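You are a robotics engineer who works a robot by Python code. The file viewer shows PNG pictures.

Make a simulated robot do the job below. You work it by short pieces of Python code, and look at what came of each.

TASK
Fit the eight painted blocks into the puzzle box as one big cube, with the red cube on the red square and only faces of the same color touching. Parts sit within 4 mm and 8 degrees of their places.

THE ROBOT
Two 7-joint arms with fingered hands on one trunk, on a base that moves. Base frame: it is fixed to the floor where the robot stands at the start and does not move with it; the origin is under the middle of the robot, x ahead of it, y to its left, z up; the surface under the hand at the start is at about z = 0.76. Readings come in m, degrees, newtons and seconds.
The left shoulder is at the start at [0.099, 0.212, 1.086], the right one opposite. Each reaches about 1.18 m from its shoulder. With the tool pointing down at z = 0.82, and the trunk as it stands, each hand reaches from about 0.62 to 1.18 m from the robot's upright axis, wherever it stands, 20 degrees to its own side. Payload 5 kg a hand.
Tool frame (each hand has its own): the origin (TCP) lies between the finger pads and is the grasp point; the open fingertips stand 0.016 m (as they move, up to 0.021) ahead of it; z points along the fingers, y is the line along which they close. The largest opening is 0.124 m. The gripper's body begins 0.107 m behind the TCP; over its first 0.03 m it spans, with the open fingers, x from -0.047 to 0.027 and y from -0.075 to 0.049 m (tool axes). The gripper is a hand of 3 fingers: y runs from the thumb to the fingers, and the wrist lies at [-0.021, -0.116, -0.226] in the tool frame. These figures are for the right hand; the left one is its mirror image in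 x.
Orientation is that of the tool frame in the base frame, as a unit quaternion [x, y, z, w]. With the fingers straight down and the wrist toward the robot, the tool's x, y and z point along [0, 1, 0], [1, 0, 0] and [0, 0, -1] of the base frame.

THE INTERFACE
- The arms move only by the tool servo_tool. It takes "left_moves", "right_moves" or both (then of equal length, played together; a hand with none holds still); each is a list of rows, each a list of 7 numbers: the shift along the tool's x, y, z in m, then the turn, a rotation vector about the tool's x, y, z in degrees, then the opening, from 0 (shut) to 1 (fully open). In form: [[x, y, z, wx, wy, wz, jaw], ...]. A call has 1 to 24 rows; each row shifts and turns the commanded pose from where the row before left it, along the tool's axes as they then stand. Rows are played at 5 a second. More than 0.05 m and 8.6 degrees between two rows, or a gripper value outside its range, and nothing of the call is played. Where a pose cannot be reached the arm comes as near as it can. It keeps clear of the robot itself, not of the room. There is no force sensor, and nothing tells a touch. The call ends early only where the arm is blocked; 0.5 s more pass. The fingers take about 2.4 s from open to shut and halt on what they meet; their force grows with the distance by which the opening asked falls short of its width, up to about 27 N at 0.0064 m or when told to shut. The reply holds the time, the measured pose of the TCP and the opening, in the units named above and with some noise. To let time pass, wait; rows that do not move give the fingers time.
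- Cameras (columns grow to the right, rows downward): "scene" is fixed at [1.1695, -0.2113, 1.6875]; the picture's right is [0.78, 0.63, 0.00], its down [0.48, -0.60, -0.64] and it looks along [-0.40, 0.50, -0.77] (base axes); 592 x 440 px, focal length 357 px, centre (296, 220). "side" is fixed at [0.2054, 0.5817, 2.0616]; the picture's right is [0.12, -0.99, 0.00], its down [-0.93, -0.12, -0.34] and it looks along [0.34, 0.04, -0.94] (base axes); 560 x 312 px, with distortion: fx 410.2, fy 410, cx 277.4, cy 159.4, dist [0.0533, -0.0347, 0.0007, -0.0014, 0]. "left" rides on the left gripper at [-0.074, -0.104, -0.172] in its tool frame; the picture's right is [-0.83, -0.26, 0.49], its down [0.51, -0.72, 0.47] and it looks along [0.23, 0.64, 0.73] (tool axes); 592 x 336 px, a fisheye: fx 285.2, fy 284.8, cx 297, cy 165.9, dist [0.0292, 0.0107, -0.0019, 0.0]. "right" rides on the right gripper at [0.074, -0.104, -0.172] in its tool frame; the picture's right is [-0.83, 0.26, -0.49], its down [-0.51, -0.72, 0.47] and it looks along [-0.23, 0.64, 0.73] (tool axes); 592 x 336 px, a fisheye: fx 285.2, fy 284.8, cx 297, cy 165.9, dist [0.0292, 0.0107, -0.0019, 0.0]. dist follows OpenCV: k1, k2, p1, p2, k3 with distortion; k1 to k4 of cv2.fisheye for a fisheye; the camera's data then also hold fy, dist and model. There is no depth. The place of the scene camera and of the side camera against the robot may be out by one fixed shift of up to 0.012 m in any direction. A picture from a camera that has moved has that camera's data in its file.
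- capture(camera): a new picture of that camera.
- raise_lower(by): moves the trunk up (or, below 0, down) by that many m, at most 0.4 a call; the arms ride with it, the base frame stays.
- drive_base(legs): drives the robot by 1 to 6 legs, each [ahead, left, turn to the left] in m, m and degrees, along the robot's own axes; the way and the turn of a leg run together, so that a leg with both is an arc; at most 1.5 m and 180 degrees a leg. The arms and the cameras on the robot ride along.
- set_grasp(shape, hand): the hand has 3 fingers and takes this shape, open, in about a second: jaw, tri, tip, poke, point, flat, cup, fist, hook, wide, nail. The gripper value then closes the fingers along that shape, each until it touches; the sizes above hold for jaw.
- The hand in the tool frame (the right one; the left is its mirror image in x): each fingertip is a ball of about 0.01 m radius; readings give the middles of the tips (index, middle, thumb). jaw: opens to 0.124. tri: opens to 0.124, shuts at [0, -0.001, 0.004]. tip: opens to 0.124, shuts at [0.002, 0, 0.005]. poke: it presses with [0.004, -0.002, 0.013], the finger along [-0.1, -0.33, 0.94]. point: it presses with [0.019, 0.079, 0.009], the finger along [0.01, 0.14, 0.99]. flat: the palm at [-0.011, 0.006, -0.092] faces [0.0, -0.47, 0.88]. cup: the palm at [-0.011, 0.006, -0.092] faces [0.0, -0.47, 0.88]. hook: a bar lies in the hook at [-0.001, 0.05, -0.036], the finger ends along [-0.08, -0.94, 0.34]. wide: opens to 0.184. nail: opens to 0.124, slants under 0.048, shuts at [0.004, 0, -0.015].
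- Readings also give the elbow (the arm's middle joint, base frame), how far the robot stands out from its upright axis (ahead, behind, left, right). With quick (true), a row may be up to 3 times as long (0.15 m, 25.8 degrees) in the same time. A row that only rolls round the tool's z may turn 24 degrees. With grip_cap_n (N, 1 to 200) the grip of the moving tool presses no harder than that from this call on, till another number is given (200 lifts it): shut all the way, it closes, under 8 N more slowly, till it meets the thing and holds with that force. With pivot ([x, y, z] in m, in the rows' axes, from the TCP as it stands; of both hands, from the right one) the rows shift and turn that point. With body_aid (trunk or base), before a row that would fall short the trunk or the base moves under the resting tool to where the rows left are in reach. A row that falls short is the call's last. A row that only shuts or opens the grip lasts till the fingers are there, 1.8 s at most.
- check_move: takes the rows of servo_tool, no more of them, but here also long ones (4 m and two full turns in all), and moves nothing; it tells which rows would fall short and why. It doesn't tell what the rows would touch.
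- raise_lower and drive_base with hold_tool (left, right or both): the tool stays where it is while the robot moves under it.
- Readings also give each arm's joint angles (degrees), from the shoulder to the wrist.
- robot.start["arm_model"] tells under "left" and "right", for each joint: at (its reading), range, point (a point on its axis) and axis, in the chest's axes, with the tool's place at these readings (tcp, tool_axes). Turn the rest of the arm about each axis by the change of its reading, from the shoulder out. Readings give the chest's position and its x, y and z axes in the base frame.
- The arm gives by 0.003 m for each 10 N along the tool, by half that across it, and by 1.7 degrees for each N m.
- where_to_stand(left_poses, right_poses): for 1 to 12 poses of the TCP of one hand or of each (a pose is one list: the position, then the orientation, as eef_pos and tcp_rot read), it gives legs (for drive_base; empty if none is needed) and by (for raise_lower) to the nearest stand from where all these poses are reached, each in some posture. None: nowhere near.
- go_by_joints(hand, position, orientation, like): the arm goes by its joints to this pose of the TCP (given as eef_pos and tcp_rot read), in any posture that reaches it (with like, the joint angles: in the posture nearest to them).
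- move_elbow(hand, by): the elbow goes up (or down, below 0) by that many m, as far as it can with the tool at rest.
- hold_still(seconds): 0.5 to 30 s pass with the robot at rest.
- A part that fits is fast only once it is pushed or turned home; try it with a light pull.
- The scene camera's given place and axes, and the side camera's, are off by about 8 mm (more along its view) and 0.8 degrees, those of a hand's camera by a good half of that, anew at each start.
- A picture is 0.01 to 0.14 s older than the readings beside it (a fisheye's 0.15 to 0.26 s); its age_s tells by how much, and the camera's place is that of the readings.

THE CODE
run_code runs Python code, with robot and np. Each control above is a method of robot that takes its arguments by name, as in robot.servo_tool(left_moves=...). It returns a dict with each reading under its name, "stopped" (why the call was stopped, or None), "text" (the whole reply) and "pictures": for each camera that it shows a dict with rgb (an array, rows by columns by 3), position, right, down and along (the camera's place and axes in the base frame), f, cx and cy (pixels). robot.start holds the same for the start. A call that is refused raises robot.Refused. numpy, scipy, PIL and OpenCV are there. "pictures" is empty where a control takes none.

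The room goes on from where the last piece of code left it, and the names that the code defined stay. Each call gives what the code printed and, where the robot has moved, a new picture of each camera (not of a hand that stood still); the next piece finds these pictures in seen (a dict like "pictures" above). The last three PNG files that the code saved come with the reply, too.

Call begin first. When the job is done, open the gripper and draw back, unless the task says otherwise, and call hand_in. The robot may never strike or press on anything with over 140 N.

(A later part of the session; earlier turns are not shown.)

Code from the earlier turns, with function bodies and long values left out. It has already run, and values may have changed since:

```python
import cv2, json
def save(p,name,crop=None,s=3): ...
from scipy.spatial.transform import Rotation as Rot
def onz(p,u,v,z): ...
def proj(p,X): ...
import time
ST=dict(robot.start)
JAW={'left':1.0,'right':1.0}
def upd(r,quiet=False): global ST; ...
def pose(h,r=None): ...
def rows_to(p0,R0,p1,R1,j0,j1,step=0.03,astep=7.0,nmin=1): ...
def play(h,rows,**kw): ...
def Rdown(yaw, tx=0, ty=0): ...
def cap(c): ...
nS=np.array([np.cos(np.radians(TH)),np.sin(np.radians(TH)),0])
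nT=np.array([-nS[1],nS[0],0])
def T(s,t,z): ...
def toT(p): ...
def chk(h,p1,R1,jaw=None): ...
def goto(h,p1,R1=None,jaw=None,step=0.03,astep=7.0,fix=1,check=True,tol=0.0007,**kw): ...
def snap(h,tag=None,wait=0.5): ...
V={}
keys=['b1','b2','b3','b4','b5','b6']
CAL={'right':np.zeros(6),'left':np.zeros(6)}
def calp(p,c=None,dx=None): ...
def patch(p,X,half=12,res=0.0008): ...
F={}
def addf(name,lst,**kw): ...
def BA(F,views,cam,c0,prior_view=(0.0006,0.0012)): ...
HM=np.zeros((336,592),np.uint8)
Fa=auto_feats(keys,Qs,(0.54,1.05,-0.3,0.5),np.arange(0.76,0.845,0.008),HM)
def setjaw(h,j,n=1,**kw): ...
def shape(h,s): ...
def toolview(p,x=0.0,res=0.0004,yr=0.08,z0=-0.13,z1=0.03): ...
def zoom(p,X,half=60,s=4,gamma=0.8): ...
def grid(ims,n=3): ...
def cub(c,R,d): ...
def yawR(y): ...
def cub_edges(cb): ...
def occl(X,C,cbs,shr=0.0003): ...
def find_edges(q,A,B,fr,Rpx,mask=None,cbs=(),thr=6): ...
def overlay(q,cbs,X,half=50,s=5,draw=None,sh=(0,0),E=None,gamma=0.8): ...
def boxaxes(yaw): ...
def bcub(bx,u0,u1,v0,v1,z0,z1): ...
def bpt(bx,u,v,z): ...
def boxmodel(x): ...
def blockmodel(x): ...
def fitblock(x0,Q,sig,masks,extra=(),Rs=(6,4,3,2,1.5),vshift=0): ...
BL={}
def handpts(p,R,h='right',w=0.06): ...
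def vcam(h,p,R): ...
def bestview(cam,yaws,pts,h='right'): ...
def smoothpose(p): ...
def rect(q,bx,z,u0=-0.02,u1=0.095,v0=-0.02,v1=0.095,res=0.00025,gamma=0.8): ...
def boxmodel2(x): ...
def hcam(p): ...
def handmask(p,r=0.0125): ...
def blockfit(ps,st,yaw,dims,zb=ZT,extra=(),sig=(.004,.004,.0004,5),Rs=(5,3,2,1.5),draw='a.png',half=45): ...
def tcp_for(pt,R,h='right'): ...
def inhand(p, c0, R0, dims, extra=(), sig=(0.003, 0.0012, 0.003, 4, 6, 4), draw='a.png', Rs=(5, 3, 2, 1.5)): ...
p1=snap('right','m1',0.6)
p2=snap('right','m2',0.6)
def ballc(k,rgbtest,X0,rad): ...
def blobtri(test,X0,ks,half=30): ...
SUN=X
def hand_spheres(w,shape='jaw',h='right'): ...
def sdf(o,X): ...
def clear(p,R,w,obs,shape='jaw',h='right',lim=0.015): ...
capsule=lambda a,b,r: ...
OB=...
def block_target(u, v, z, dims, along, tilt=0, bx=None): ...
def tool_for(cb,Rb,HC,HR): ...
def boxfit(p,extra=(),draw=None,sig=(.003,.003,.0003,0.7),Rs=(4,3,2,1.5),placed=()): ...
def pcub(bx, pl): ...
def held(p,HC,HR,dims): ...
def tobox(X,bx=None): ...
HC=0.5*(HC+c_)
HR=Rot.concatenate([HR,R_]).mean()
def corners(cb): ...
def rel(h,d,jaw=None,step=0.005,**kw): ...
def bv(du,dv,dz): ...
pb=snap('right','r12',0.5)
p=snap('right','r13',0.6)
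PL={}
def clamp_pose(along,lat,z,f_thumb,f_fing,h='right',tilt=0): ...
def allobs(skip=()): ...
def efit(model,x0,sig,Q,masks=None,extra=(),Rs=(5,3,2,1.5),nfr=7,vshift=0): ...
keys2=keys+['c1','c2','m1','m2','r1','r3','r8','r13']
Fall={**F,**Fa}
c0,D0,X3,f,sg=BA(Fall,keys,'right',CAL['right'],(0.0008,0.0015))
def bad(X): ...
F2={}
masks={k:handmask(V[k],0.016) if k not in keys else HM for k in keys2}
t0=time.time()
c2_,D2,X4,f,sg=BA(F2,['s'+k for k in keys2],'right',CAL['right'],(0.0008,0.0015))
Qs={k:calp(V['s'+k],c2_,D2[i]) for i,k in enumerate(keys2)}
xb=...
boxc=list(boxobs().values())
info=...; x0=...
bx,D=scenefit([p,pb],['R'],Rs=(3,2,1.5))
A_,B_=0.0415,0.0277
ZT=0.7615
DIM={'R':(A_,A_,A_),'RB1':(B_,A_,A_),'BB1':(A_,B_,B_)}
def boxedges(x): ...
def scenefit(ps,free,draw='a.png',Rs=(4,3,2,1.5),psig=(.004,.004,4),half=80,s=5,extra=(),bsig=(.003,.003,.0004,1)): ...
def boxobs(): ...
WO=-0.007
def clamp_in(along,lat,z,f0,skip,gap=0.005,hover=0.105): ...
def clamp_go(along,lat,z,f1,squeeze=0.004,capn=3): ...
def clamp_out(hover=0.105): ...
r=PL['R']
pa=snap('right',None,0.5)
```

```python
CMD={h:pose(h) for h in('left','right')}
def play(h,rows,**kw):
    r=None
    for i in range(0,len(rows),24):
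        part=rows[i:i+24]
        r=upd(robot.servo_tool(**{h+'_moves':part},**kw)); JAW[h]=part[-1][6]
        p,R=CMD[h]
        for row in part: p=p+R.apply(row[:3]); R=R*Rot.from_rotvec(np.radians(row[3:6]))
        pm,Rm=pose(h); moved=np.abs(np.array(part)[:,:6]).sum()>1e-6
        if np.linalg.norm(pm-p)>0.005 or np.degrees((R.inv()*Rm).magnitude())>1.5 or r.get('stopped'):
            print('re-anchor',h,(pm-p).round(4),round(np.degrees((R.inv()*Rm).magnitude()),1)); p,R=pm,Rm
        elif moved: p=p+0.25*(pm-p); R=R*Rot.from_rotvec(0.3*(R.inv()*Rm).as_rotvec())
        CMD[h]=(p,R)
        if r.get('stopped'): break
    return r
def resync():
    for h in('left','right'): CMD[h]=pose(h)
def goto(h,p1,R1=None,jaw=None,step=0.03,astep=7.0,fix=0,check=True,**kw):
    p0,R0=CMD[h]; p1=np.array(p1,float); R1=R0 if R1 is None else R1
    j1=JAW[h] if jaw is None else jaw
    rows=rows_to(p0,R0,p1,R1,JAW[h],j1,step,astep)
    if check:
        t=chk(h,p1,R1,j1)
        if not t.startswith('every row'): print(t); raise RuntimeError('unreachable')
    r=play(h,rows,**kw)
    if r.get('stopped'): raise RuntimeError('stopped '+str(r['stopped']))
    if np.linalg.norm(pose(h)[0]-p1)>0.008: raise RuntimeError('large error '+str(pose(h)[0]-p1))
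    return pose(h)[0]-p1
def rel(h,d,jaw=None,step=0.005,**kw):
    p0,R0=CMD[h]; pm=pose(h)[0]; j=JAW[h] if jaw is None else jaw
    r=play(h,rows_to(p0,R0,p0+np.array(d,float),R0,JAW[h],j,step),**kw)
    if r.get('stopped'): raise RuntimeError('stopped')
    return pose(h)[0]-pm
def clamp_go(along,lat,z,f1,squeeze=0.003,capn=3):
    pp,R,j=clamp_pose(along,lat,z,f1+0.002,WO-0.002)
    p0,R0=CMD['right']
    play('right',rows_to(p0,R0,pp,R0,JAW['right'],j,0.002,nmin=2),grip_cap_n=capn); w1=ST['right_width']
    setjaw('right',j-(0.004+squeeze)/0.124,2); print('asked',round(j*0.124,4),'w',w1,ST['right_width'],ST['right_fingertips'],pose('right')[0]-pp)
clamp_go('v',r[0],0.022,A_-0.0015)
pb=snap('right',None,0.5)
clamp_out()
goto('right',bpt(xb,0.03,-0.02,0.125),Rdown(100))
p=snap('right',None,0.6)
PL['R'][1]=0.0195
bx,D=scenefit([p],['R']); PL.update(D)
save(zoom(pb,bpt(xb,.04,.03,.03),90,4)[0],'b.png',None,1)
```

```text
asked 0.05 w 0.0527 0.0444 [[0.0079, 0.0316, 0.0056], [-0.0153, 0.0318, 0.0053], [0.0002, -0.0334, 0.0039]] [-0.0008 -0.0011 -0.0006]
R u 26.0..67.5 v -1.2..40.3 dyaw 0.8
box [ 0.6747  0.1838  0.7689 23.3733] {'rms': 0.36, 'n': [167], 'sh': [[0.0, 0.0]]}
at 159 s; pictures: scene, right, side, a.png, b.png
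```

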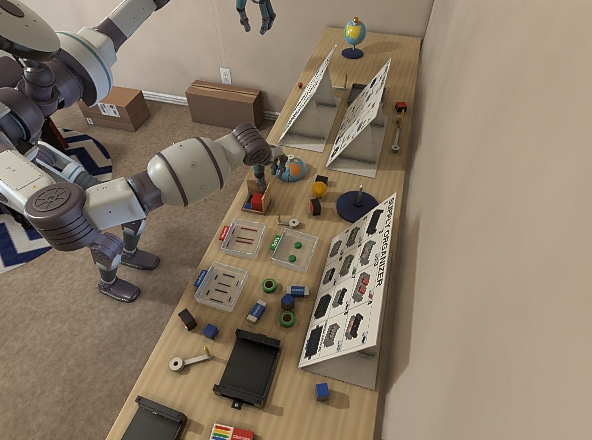

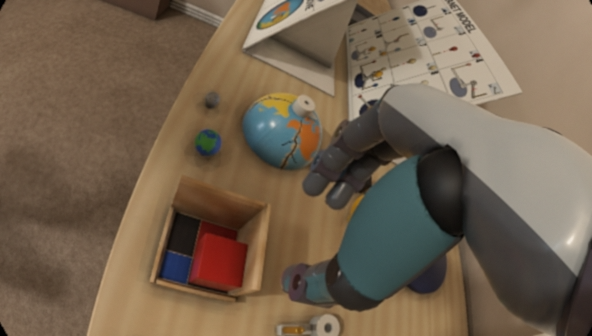

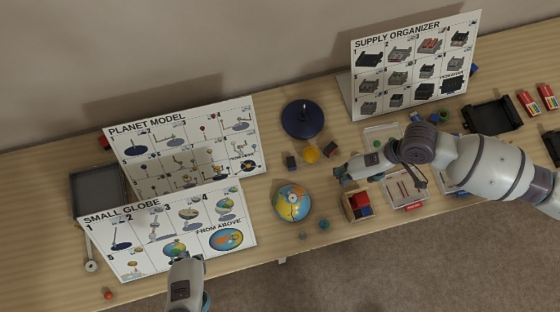

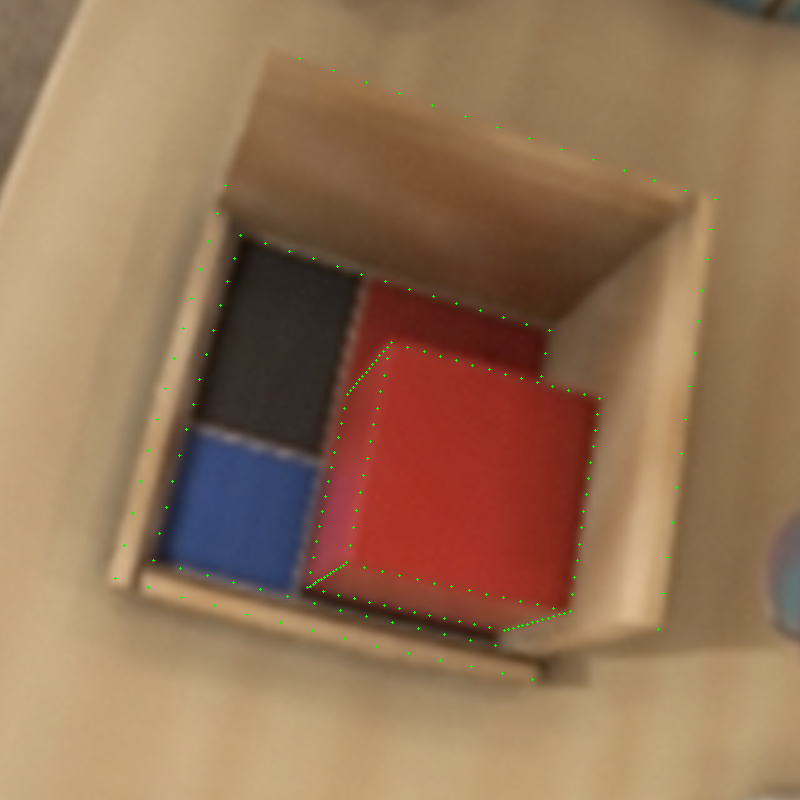

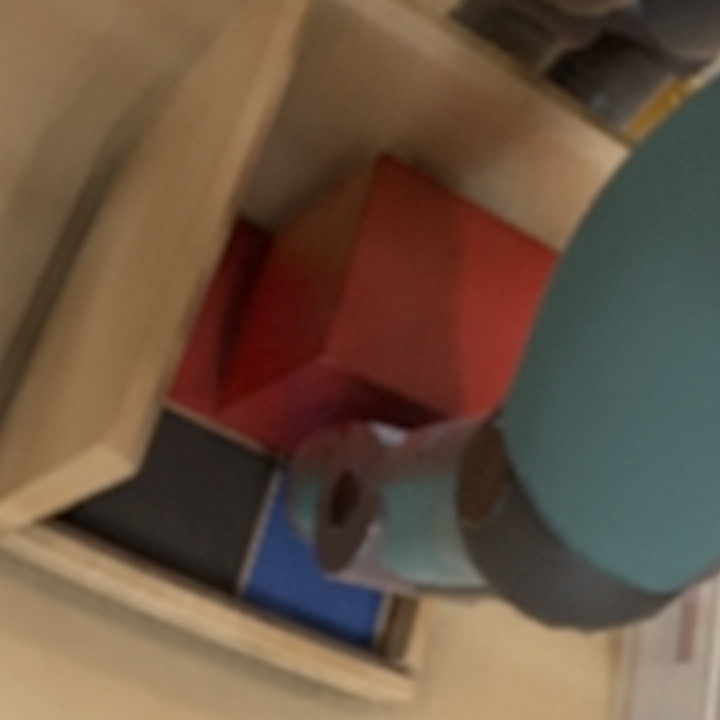

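```python
r=PL['R']
clamp_in('u',0.020,0.022,r[0]+A_/2,['R'])
clamp_go('u',0.020,0.022,A_-0.0015)
pb=snap('right',None,0.5)
clamp_out()
def inspect(free,yaw=100,draw='a.png',**kw):
    q,_=CMD['right']
    if q[2]<xb[2]+0.105: goto('right',[q[0],q[1],xb[2]+0.11])
    goto('right',bpt(xb,0.045,-0.01,0.125),Rdown(yaw))
    p=snap('right',None,0.6); bx,D=scenefit([p],free,draw,**kw); PL.update(D); return p
PL['R'][0]=0.0195
p=inspect(['R'])
```

```text
clear {'Lwall': (4.7, 'middle'), 'Fwall': (5.7, 'middle'), 'Rlip': (6.1, 'thumb'), 'floor': (12.9, 'thumb'), 'R': (4.2, 'thumb')}
[-0.0004  0.     -0.0006] [0.0012 0.0009 0.0003]
asked 0.05 w 0.0508 0.0442 [[0.0089, 0.032, 0.0054], [-0.0161, 0.032, 0.0052], [-0.0002, -0.0343, 0.0044]] [-0.0003 -0.0017 -0.0013]
R u -0.1..41.4 v -1.2..40.3 dyaw 0.3
box [ 0.6748  0.1856  0.7687 23.827 ] {'rms': 0.32, 'n': [128], 'sh': [[0.0, 0.0]]}
at 170 s; pictures: scene, right, side, a.png
```

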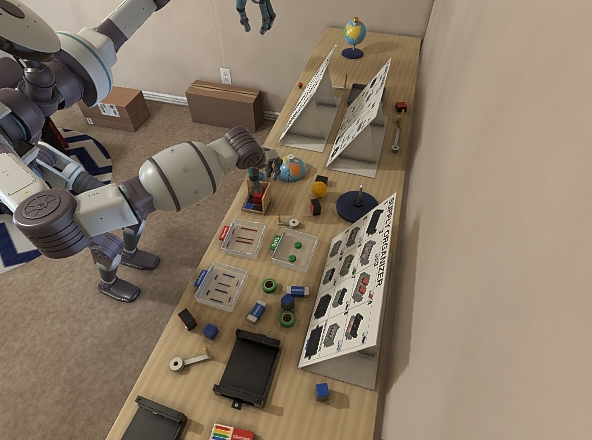

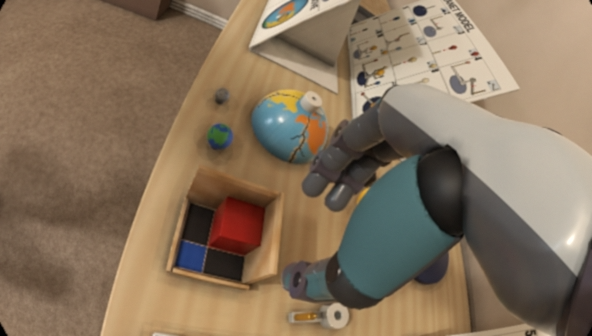

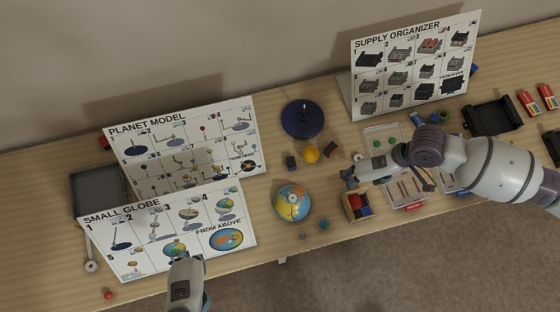

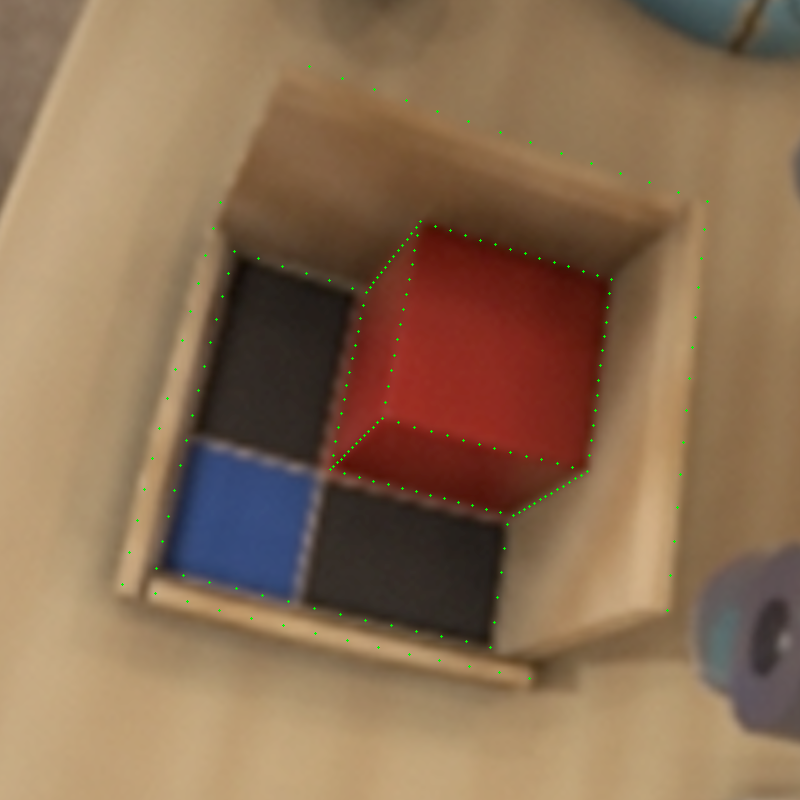

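```python
SUN=SUN+[0,0,0.002]; OB['sun']=capsule(SUN,SUN,0.026)
def jw(w): return (w+0.0005)/0.124
def hover_fit(st,yaw,dims,h='right',extra=(),wopen=0.014,zsafe=0.89,draw='a.png',zb=None,Rs=(5,3,2,1.5)):
    zb=ZT if zb is None else zb
    Rg=Rdown(yaw); q,_=CMD[h]
    if q[2]<zsafe-0.005: goto(h,[q[0],q[1],zsafe])
    goto(h,T(st[0],st[1],zsafe),Rg,jaw=jw(dims[0]+wopen))
    goto(h,tcp_for(T(st[0],st[1],zb+dims[2]+0.027),Rg,h),Rg,step=0.02)
    p=snap(h,None,0.6); x,info=blockfit([p],st,yaw,dims,zb,extra,draw=draw,Rs=Rs); print('block',x,info)
    return x,p
def grab(x,dims,depth=0.011,h='right',capn=3,off=0.0,lift=0.025,draw='b.png',Rg=None):
    global HC,HR,HD
    Rg=Rdown(x[3]) if Rg is None else Rg
    pt=T(x[0],x[1],x[2]+dims[2]-depth)+Rg.apply([off,0,0])
    # move relative to the reading the picture was taken with
    tgt=tcp_for(pt,Rg,h)+0.5*(CMD[h][0]-pose(h)[0])
    e=goto(h,tgt,Rg,step=0.01)
    setjaw(h,jw(dims[0]-0.0048),1,grip_cap_n=capn); upd(robot.hold_still(seconds=0.6))
    print('err',e,'w',ST[h+'_width'],ST[h+'_fingertips'])
    if ST[h+'_width']<dims[0]-0.0038: raise RuntimeError('nothing held?')
    p0,R0=pose(h); HC=R0.inv().apply(T(x[0],x[1],x[2]+dims[2]/2)-p0); HR=R0.inv()*yawR(x[3]); HD=dims
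    rel(h,[0,0,lift],step=0.007)
    p=snap(h,None,0.6); c_,R_,dr,info=inhand(p,HC,HR,dims,draw=draw,sig=(.002,.001,.002,2,4,2)); print('in hand',HC,'->',c_,dr,info,'w',ST[h+'_width'])
    HC,HR=c_,R_
    return p
shape('right','tip')
Rg=Rdown(51.7); print(clear(tcp_for(T(.847,.178,ZT+A_-0.011),Rg),Rg,0.042,allobs(),'tip',lim=0.03))
x,p=hover_fit((0.847,0.178),51.7,(B_,A_,A_))
```

```text
{'table': (19.5, 'index'), 'sun': (29.7, 'index')}
block [ 0.8471  0.1774  0.7614 51.2797] {'rms': 0.26, 'n': [48], 'sh': [[0.0, 0.0]]}
at 175 s; pictures: scene, right, side, a.png
```

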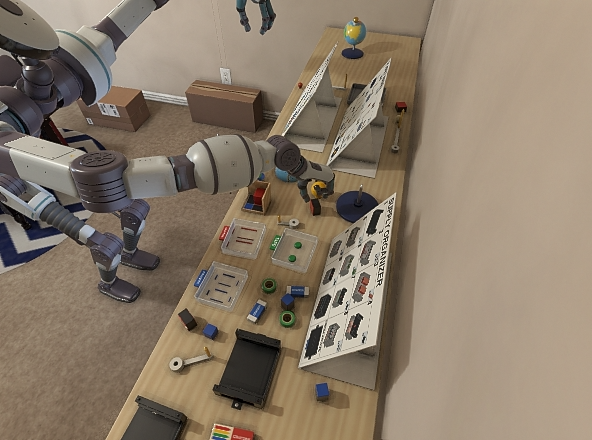

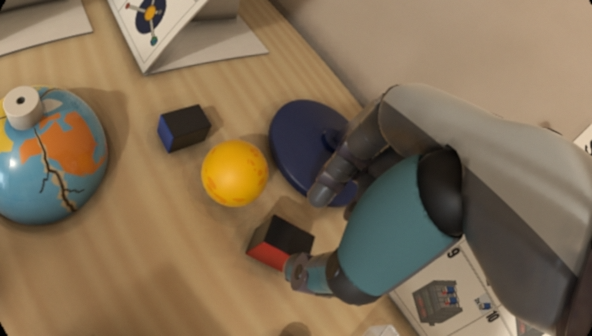

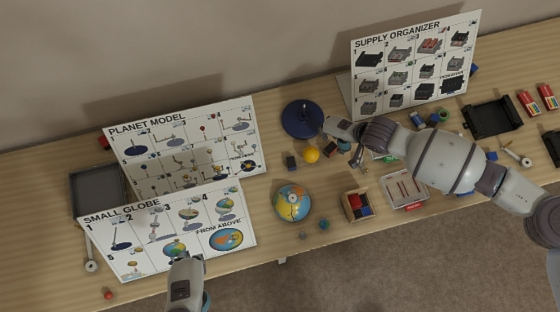

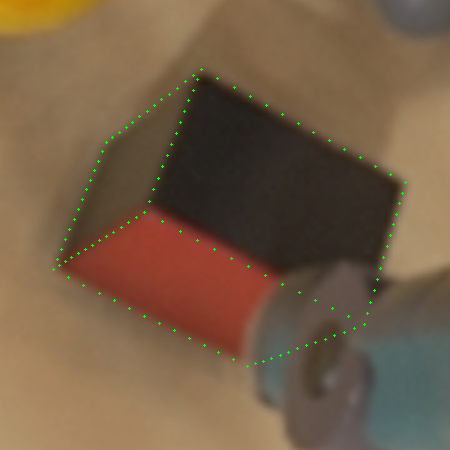

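```python
def put_table(st,yaw,h='right',zb=None,wopen=0.014,rise=0.05,dz=0.0003):
    zb=ZT if zb is None else zb
    cb=T(st[0],st[1],zb+HD[2]/2+dz); Rb=yawR(yaw); pt,Rt=tool_for(cb,Rb,HC,HR)
    q,_=CMD[h]; goto(h,[pt[0],pt[1],max(q[2],pt[2]+0.015)],Rt,step=0.02,astep=6)
    goto(h,pt+[0,0,0.008],Rt,step=0.015); e=goto(h,pt,Rt,step=0.003)
    setjaw(h,jw(HD[0]+0.004)); setjaw(h,jw(HD[0]+wopen))
    rel(h,[0,0,rise],step=0.012); return e
for yaw,w in((100,0.042),(10,0.056)):
    Rg=Rdown(yaw); print(clear(tcp_for(T(.770,.168,ZT+A_-0.011),Rg),Rg,w,allobs(),'tip',lim=0.03))
p=grab(x,(B_,A_,A_))
print(put_table((0.770,0.168),100))
x,p=hover_fit((0.770,0.168),10,(A_,B_,A_),zsafe=0.86)
```

```text
{'table': (19.5, 'index'), 'hub': (27.4, 'thumb'), 'pin': (26.1, 'thumb')}
{'table': (19.5, 'index'), 'Lwall': (22.3, 'thumb'), 'Fwall': (21.4, 'thumb')}
err [-0.0026  0.0001 -0.0005] w 0.029 [[0.0027, 0.0222, 0.0046], [-0.0126, -0.0043, -0.0636], [0.0, -0.0238, 0.0027]]
in hand [-0.0016  0.001   0.0134] -> [-0.0017  0.0005  0.0151] [ 0.9287  0.6293 -0.221 ] {'rms': 0.18, 'n': [48], 'sh': [[0.0, 0.0]]} w 0.029
[-0.0004 -0.0002  0.0007]
block [ 0.7671  0.1657  0.7614 11.7974] {'rms': 0.25, 'n': [41], 'sh': [[0.0, 0.0]]}
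at 192 s; pictures: scene, right, side, b.png, a.png
```

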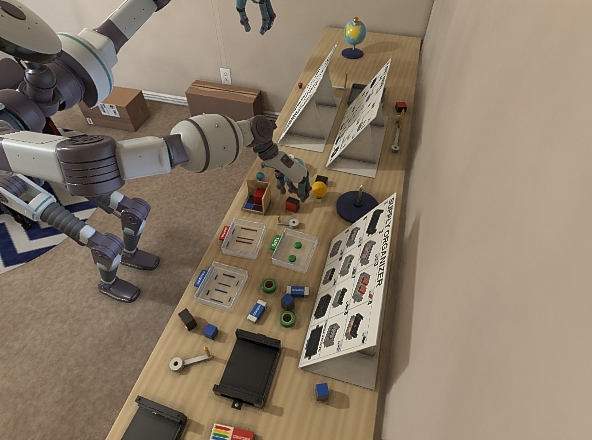

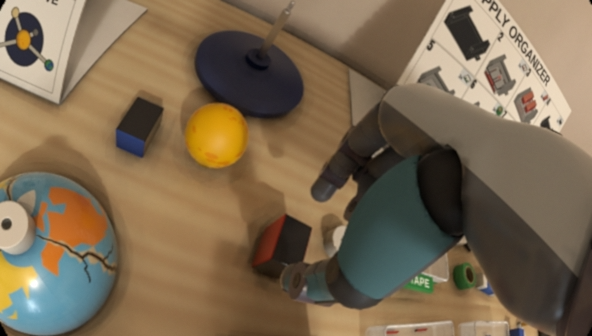

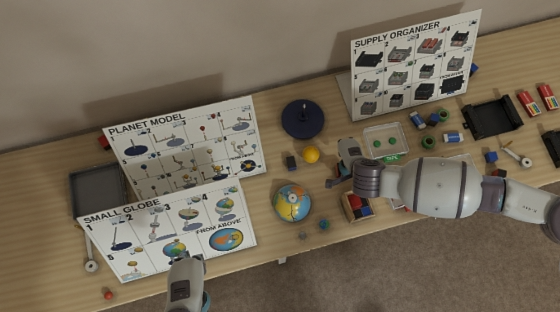

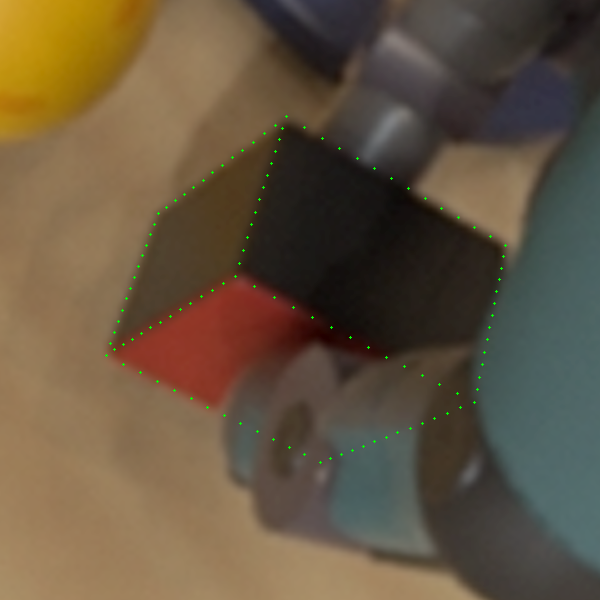

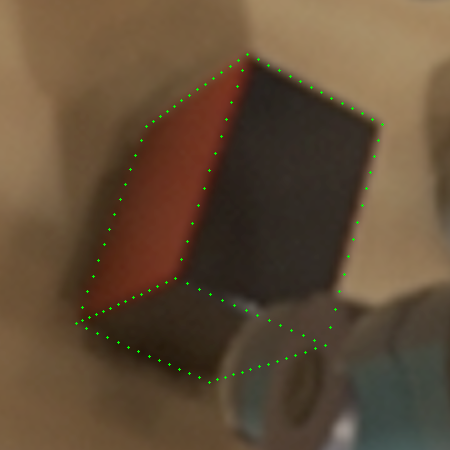

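```python
p=grab(x,(A_,B_,A_))
PL['R']=np.array([0.0195,0.0195,0,0,A_,A_,A_])
xb[3]=23.0
cb,Rb=block_target(0.0563,0.066,0.001,HD,'v',20); pt,Rt=tool_for(cb,Rb,HC,HR)
print(clear(pt,Rt,0.041,allobs(),'tip'),clear(pt,Rt,0.054,allobs(),'tip'))
q,_=CMD['right']; goto('right',[q[0],q[1],0.905],step=0.02)
goto('right',[pt[0],pt[1],0.905],Rt,step=0.02,astep=6)
goto('right',pt+[0,0,0.05],Rt,step=0.015)
def check_held(draw='a.png',upd_hand=True,h='right',sig=(.0012,.0008,.0012,1.5,2.5,1.5)):
    global HC,HR
    p=snap(h,None,0.6)
    c_,R_,dr,info=inhand(p,HC,HR,HD,draw=None,sig=sig,Rs=(4,3,2,1.5)); print('in hand',c_,dr.round(1),info,'w',ST[h+'_width'])
    if upd_hand: HC,HR=c_,R_
    hb=held(p,c_,R_,HD); bx,_=scenefit([p],[],draw,extra=[hb],half=95,s=5)
    Cn=np.array([tobox(X,bx) for X in corners(hb)]); lo=Cn[np.argsort(corners((np.zeros(3),Rot.identity(),np.array(HD)))[:,2],kind='stable')[:4]]
    print('bottom corners (u,v,z) mm',(lo*1000).round(1).tolist())
    return p,bx,hb
p,bx,hb=check_held()
```

```text
err [-0.001  0.002  0.001] w 0.0383 [[0.0017, 0.0289, 0.0049], [-0.013, -0.0043, -0.0634], [0.0, -0.0301, 0.004]]
in hand [-0.0015 -0.0003  0.0164] -> [-0.0003  0.0003  0.0176] [0.6111 0.6996 0.2528] {'rms': 0.19, 'n': [54], 'sh': [[0.0, 0.0]]} w 0.0388
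{'Fwall': (13.5, 'index'), 'R': (6.5, 'index')} {'Fwall': (9.4, 'index'), 'R': (7.8, 'index')}
in hand [-0.0008  0.0001  0.0178] [ 0.2  0.1 -1. ] {'rms': 0.27, 'n': [57], 'sh': [[0.0, 0.0]]} w 0.0394
box [ 0.6723  0.1852  0.7687 22.9026] {'rms': 0.37, 'n': [100], 'sh': [[0.0, 0.0]]}
bottom corners (u,v,z) mm [[71.8, 65.5, 50.7], [44.1, 66.0, 50.5], [71.2, 26.5, 64.7], [43.5, 26.9, 64.6]]
at 203 s; pictures: scene, right, side, b.png, a.png
```

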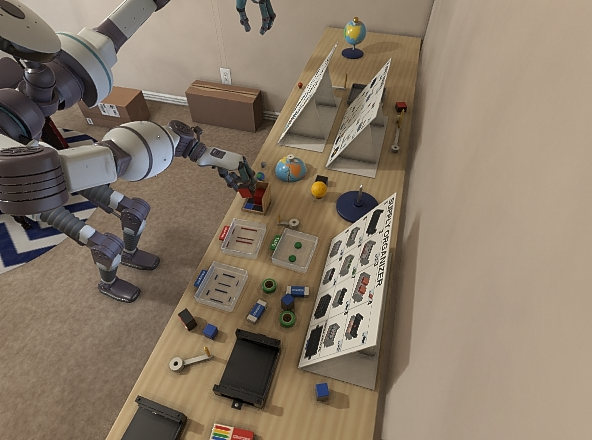

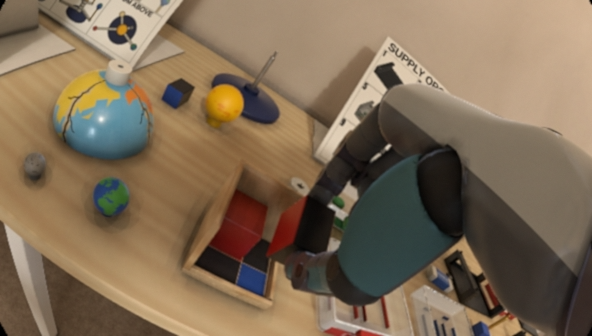

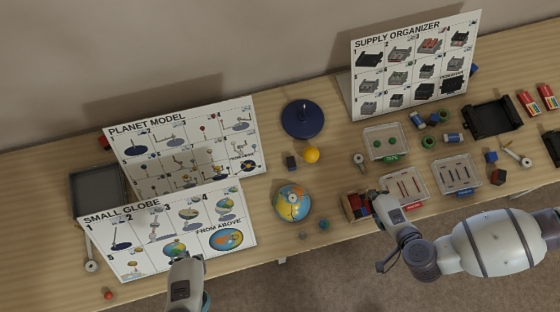

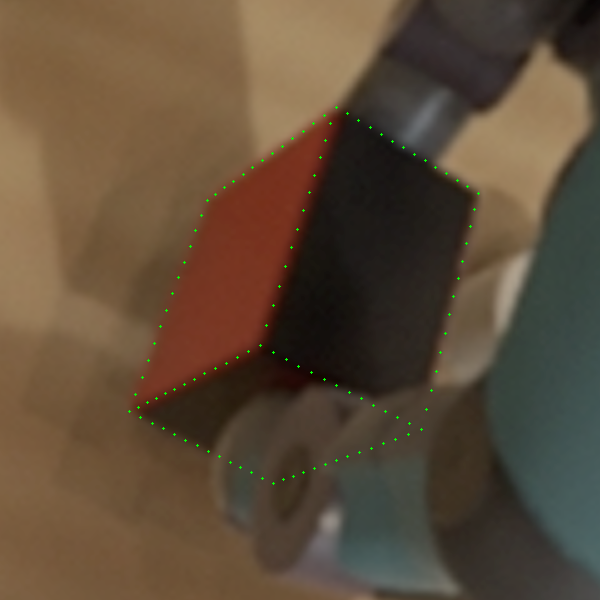

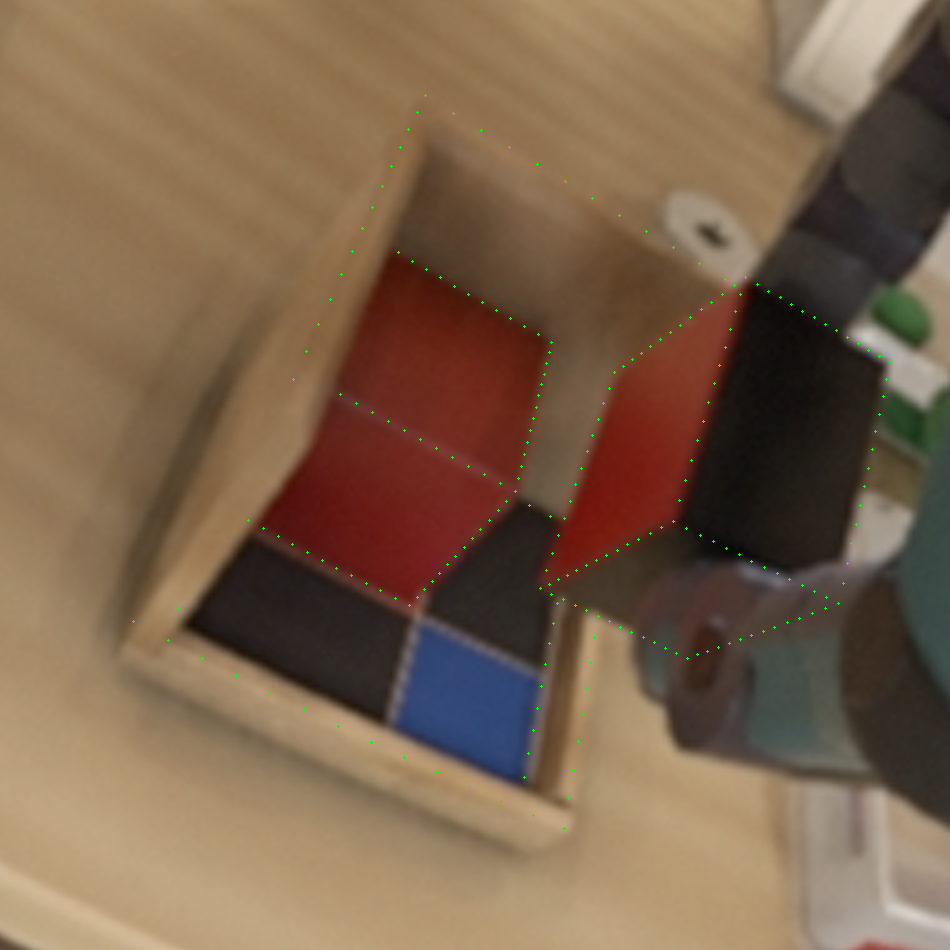

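```python
print(rel('right',bv(-0.0015,0,-0.015),step=0.005)); print(rel('right',bv(0,0,-0.022),step=0.006))
p,bx,hb=check_held()
```

```text
[-0.0004  0.0019 -0.0151]
[ 0.0013  0.0011 -0.0218]
in hand [-0.0014  0.      0.0178] [-0.  -2.  -0.2] {'rms': 0.23, 'n': [51], 'sh': [[0.0, 0.0]]} w 0.0394
box [ 0.6737  0.1839  0.7683 23.3517] {'rms': 0.32, 'n': [71], 'sh': [[0.0, 0.0]]}
bottom corners (u,v,z) mm [[68.8, 65.8, 14.8], [41.1, 65.8, 13.8], [68.3, 26.8, 28.8], [40.6, 26.7, 27.8]]
at 206 s; pictures: scene, right, side, a.png
```

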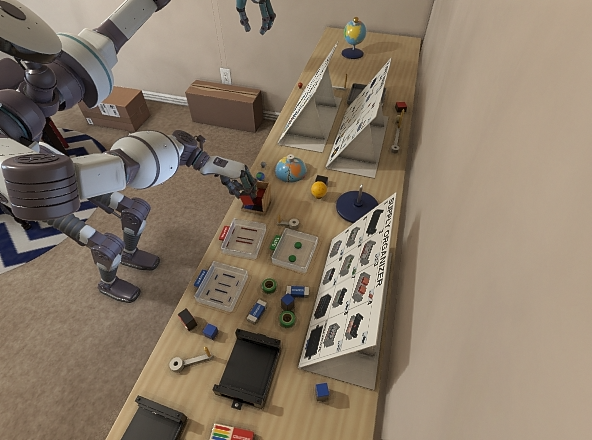

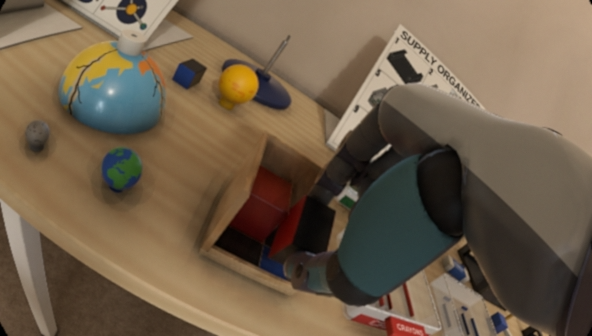

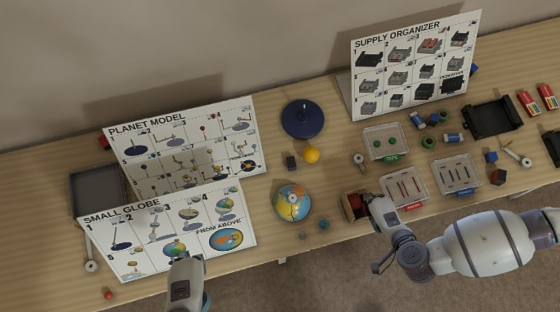

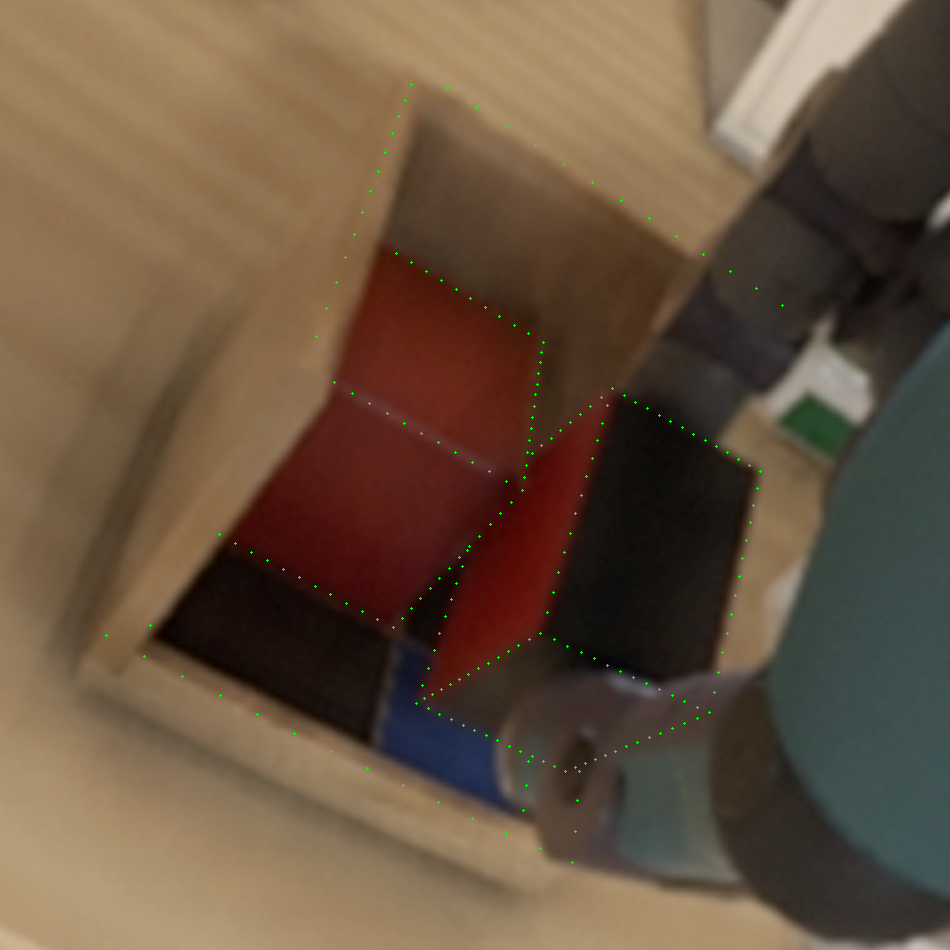

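```python
print(rel('right',bv(0.0007,0,-0.013),step=0.003))
p,bx,hb=check_held()
```

```text
[-0.0015 -0.0022 -0.013 ]
in hand [-0.0018 -0.0003  0.018 ] [ 0.6 -0.  -0.1] {'rms': 0.26, 'n': [44], 'sh': [[0.0, 0.0]]} w 0.0396
box [ 0.6732  0.1826  0.7683 22.7629] {'rms': 0.35, 'n': [69], 'sh': [[0.0, 0.0]]}
bottom corners (u,v,z) mm [[70.2, 67.0, 1.8], [42.5, 67.3, 0.7], [69.2, 27.8, 15.4], [41.5, 28.1, 14.3]]
at 208 s; pictures: scene, right, side, a.png
```

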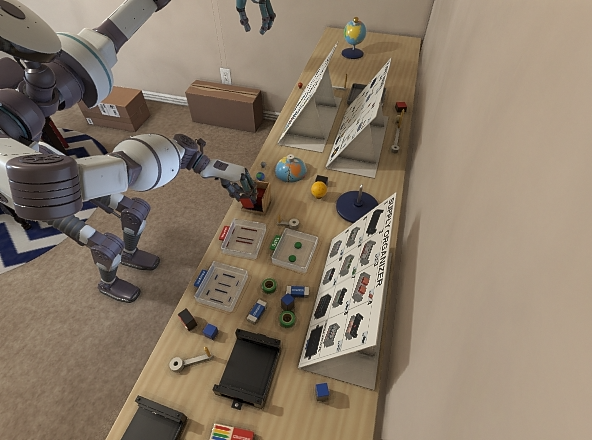

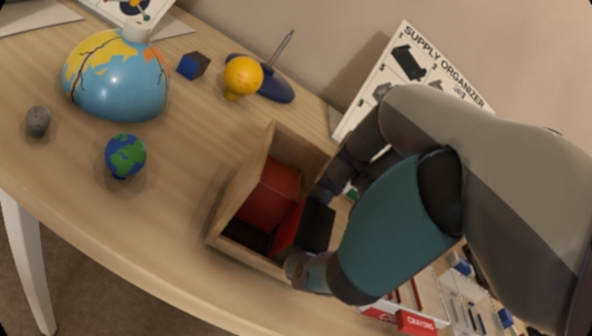

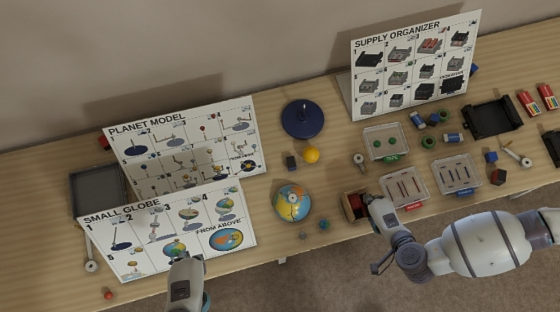

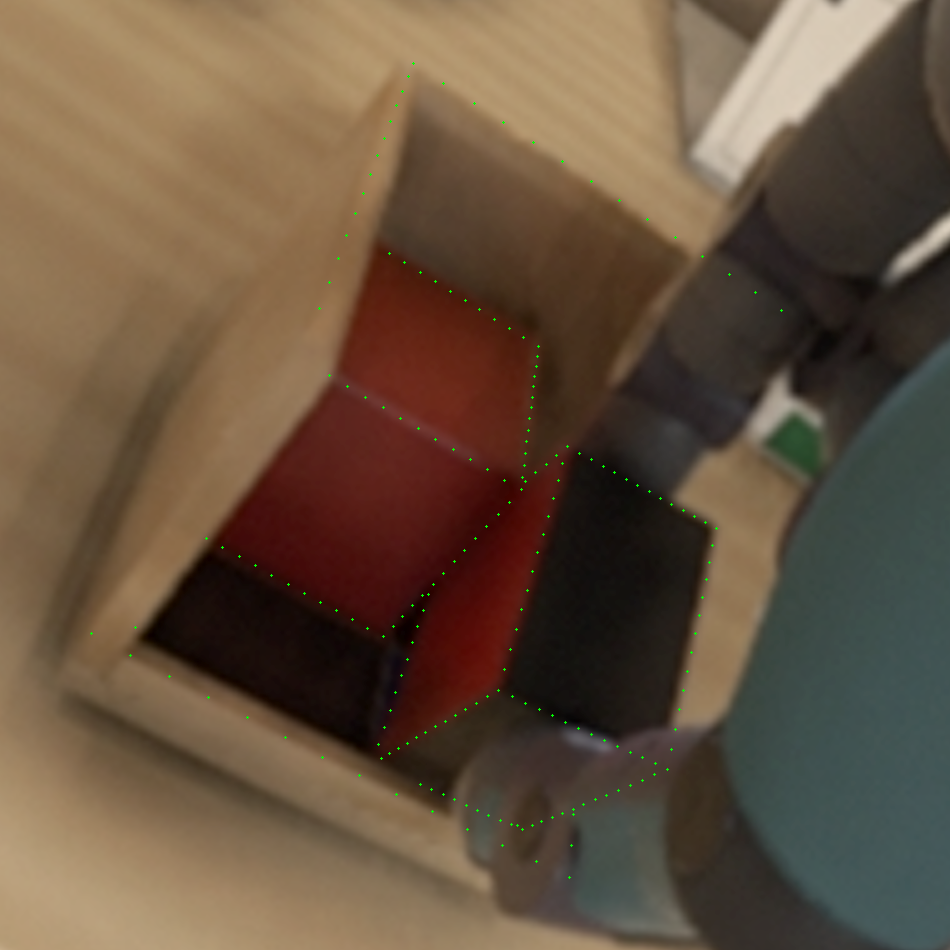

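```python
def release_tilted(along):
    setjaw('right',0.38); setjaw('right',0.435)
    rel('right',bv(0,0,0.027),step=0.004)
    rel('right',bv(0.01,0,0.05) if along=='u' else bv(0,0.01,0.05),step=0.015)
rel('right',bv(0,0,-0.0007))
release_tilted('v')
PL['RBa']=np.array([0.056,0.046,0,0,B_,A_,A_])
p=inspect(['RBa'])
```

```text
RBa u 39.6..67.3 v 29.4..70.9 dyaw -1.1
box [ 0.6743  0.1845  0.769  24.0982] {'rms': 0.34, 'n': [237], 'sh': [[0.0, 0.0]]}
at 218 s; pictures: scene, right, side, a.png
```

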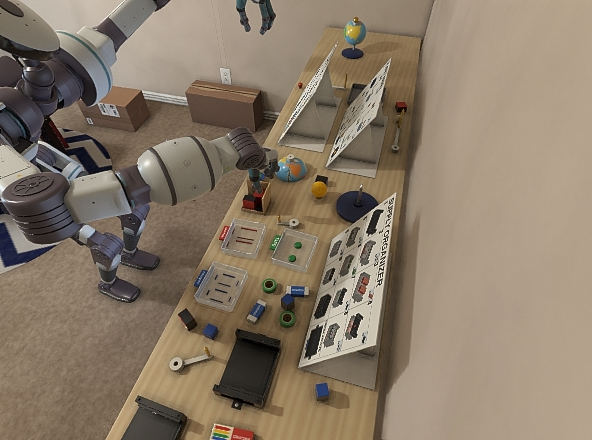

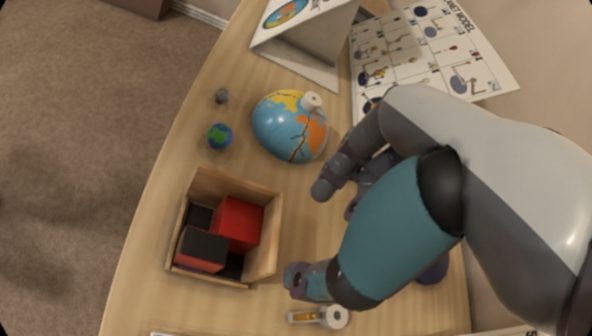

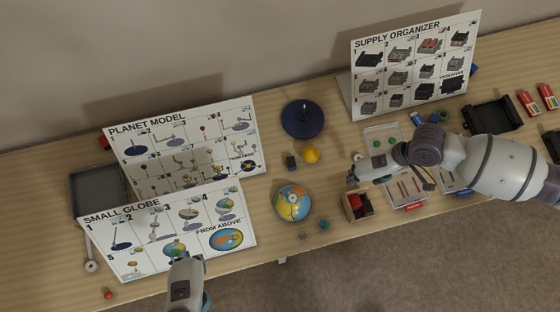

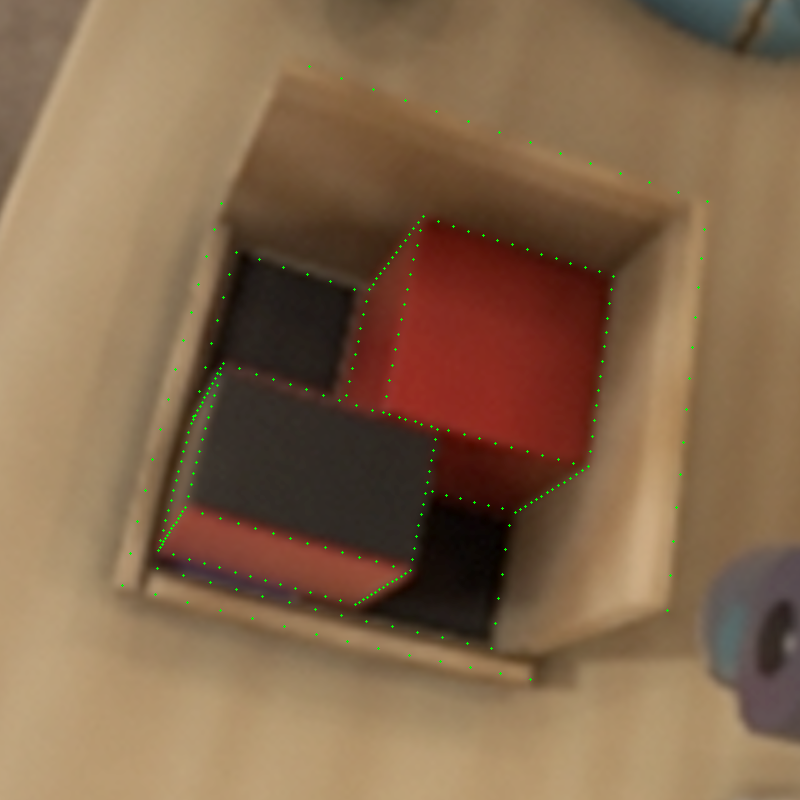

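```python
xb[:4]=[0.6739,0.1844,0.7686,23.4]; WO=-0.006
shape('right','jaw')
r=PL['RBa']
clamp_in('v',0.0545,0.0225,r[1]+A_/2,['RBa'])
clamp_go('v',0.0545,0.022,A_-0.0015)
clamp_out()
PL['RBa'][1]=0.0195
p=inspect(['RBa'])
def fixedshift(cam,X,half):
    a=robot.start['pictures'][cam]; b=cap(cam); u,v=proj(a,X)[0]; u=int(u); v=int(v)
    return np.hstack([cv2.resize(im['rgb'][v-half:v+half,u-half:u+half],None,fx=10,fy=10,interpolation=cv2.INTER_CUBIC) for im in (a,b)])
```

```text
clear {'Fwall': (3.7, 'index'), 'Rlip': (10.2, 'middle'), 'Nlip': (8.0, 'thumb'), 'floor': (14.3, 'thumb'), 'R': (10.3, 'index'), 'RBa': (4.2, 'thumb')}
[-0.0006 -0.     -0.0012] [-0.0005  0.0021  0.0003]
asked 0.049 w 0.051 0.0443 [[0.0075, 0.0311, 0.0054], [-0.0157, 0.0317, 0.0053], [-0.0006, -0.0341, 0.0046]] [-0.0001 -0.0012 -0.0014]
RBa u 40.1..67.8 v -0.9..40.6 dyaw -1.6
box [ 0.6754  0.1857  0.7691 23.7896] {'rms': 0.33, 'n': [230], 'sh': [[0.0, 0.0]]}
at 234 s; pictures: scene, side, a.png
```

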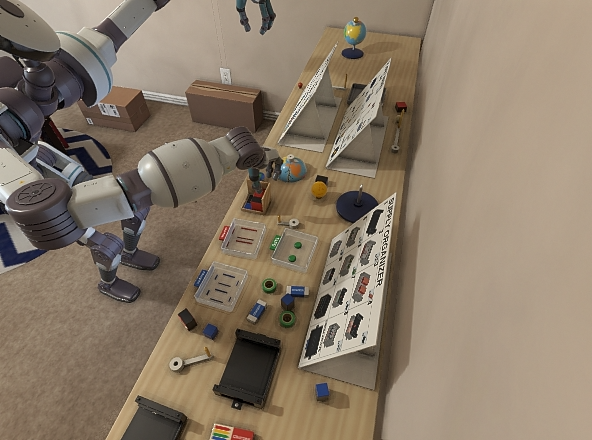

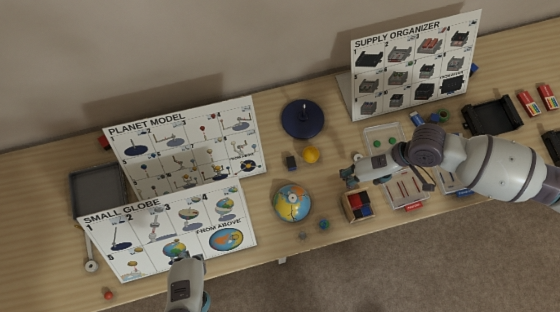

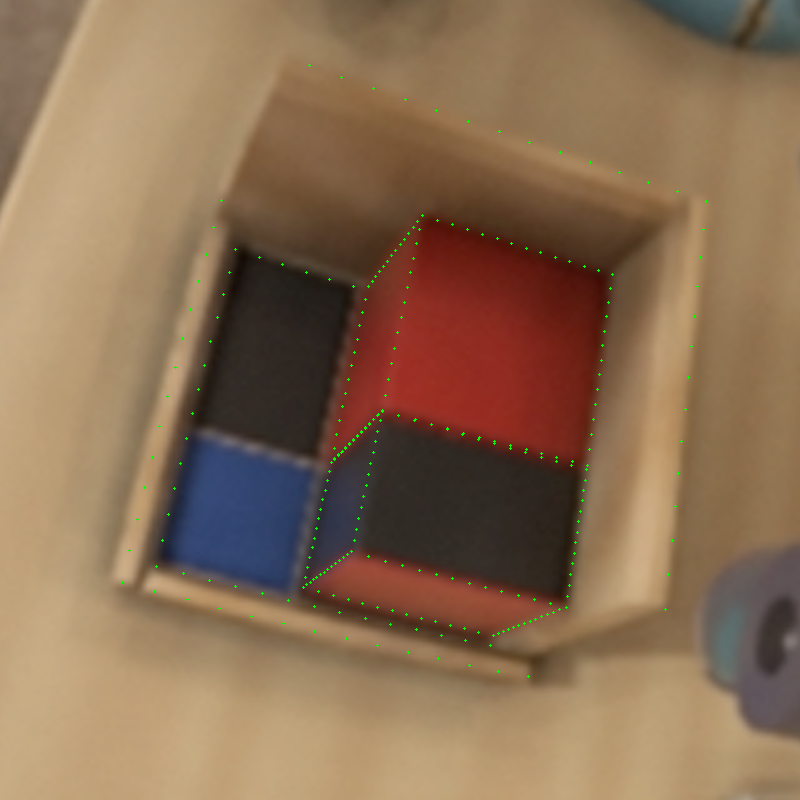

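```python
shape('right','tip'); setjaw('right',0.3)
sv={'d1':(T(0.83,-0.25,0.90),Rdown(22)),'d2':(T(0.85,-0.29,0.92),Rdown(75)),'d3':(T(0.84,-0.45,0.93),Rdown(10)),'d4':(T(0.68,-0.40,0.89),Rdown(22)),'d5':(T(0.72,-0.40,0.89),Rdown(95))}
OB['supply']=cub(T(1.005,-0.145,0.90),yawR(22)*Rot.from_euler('y',25,degrees=True),[0.006,0.42,0.31])
q,_=CMD['right']; goto('right',[q[0],q[1],0.93])
for k,(pp,R) in sv.items():
    print(k,clear(pp,R,0.04,OB,'tip',lim=0.08))
    goto('right',pp,R,step=0.04); snap('right',k,0.6)
save(grid([V[k]['rgb'][:,:400] for k in sv],3),'a.png',None,1.3)
```

```text
d1 {}
d2 {}
d3 {}
d4 {}
d5 {}
at 254 s; pictures: scene, right, side, a.png
```

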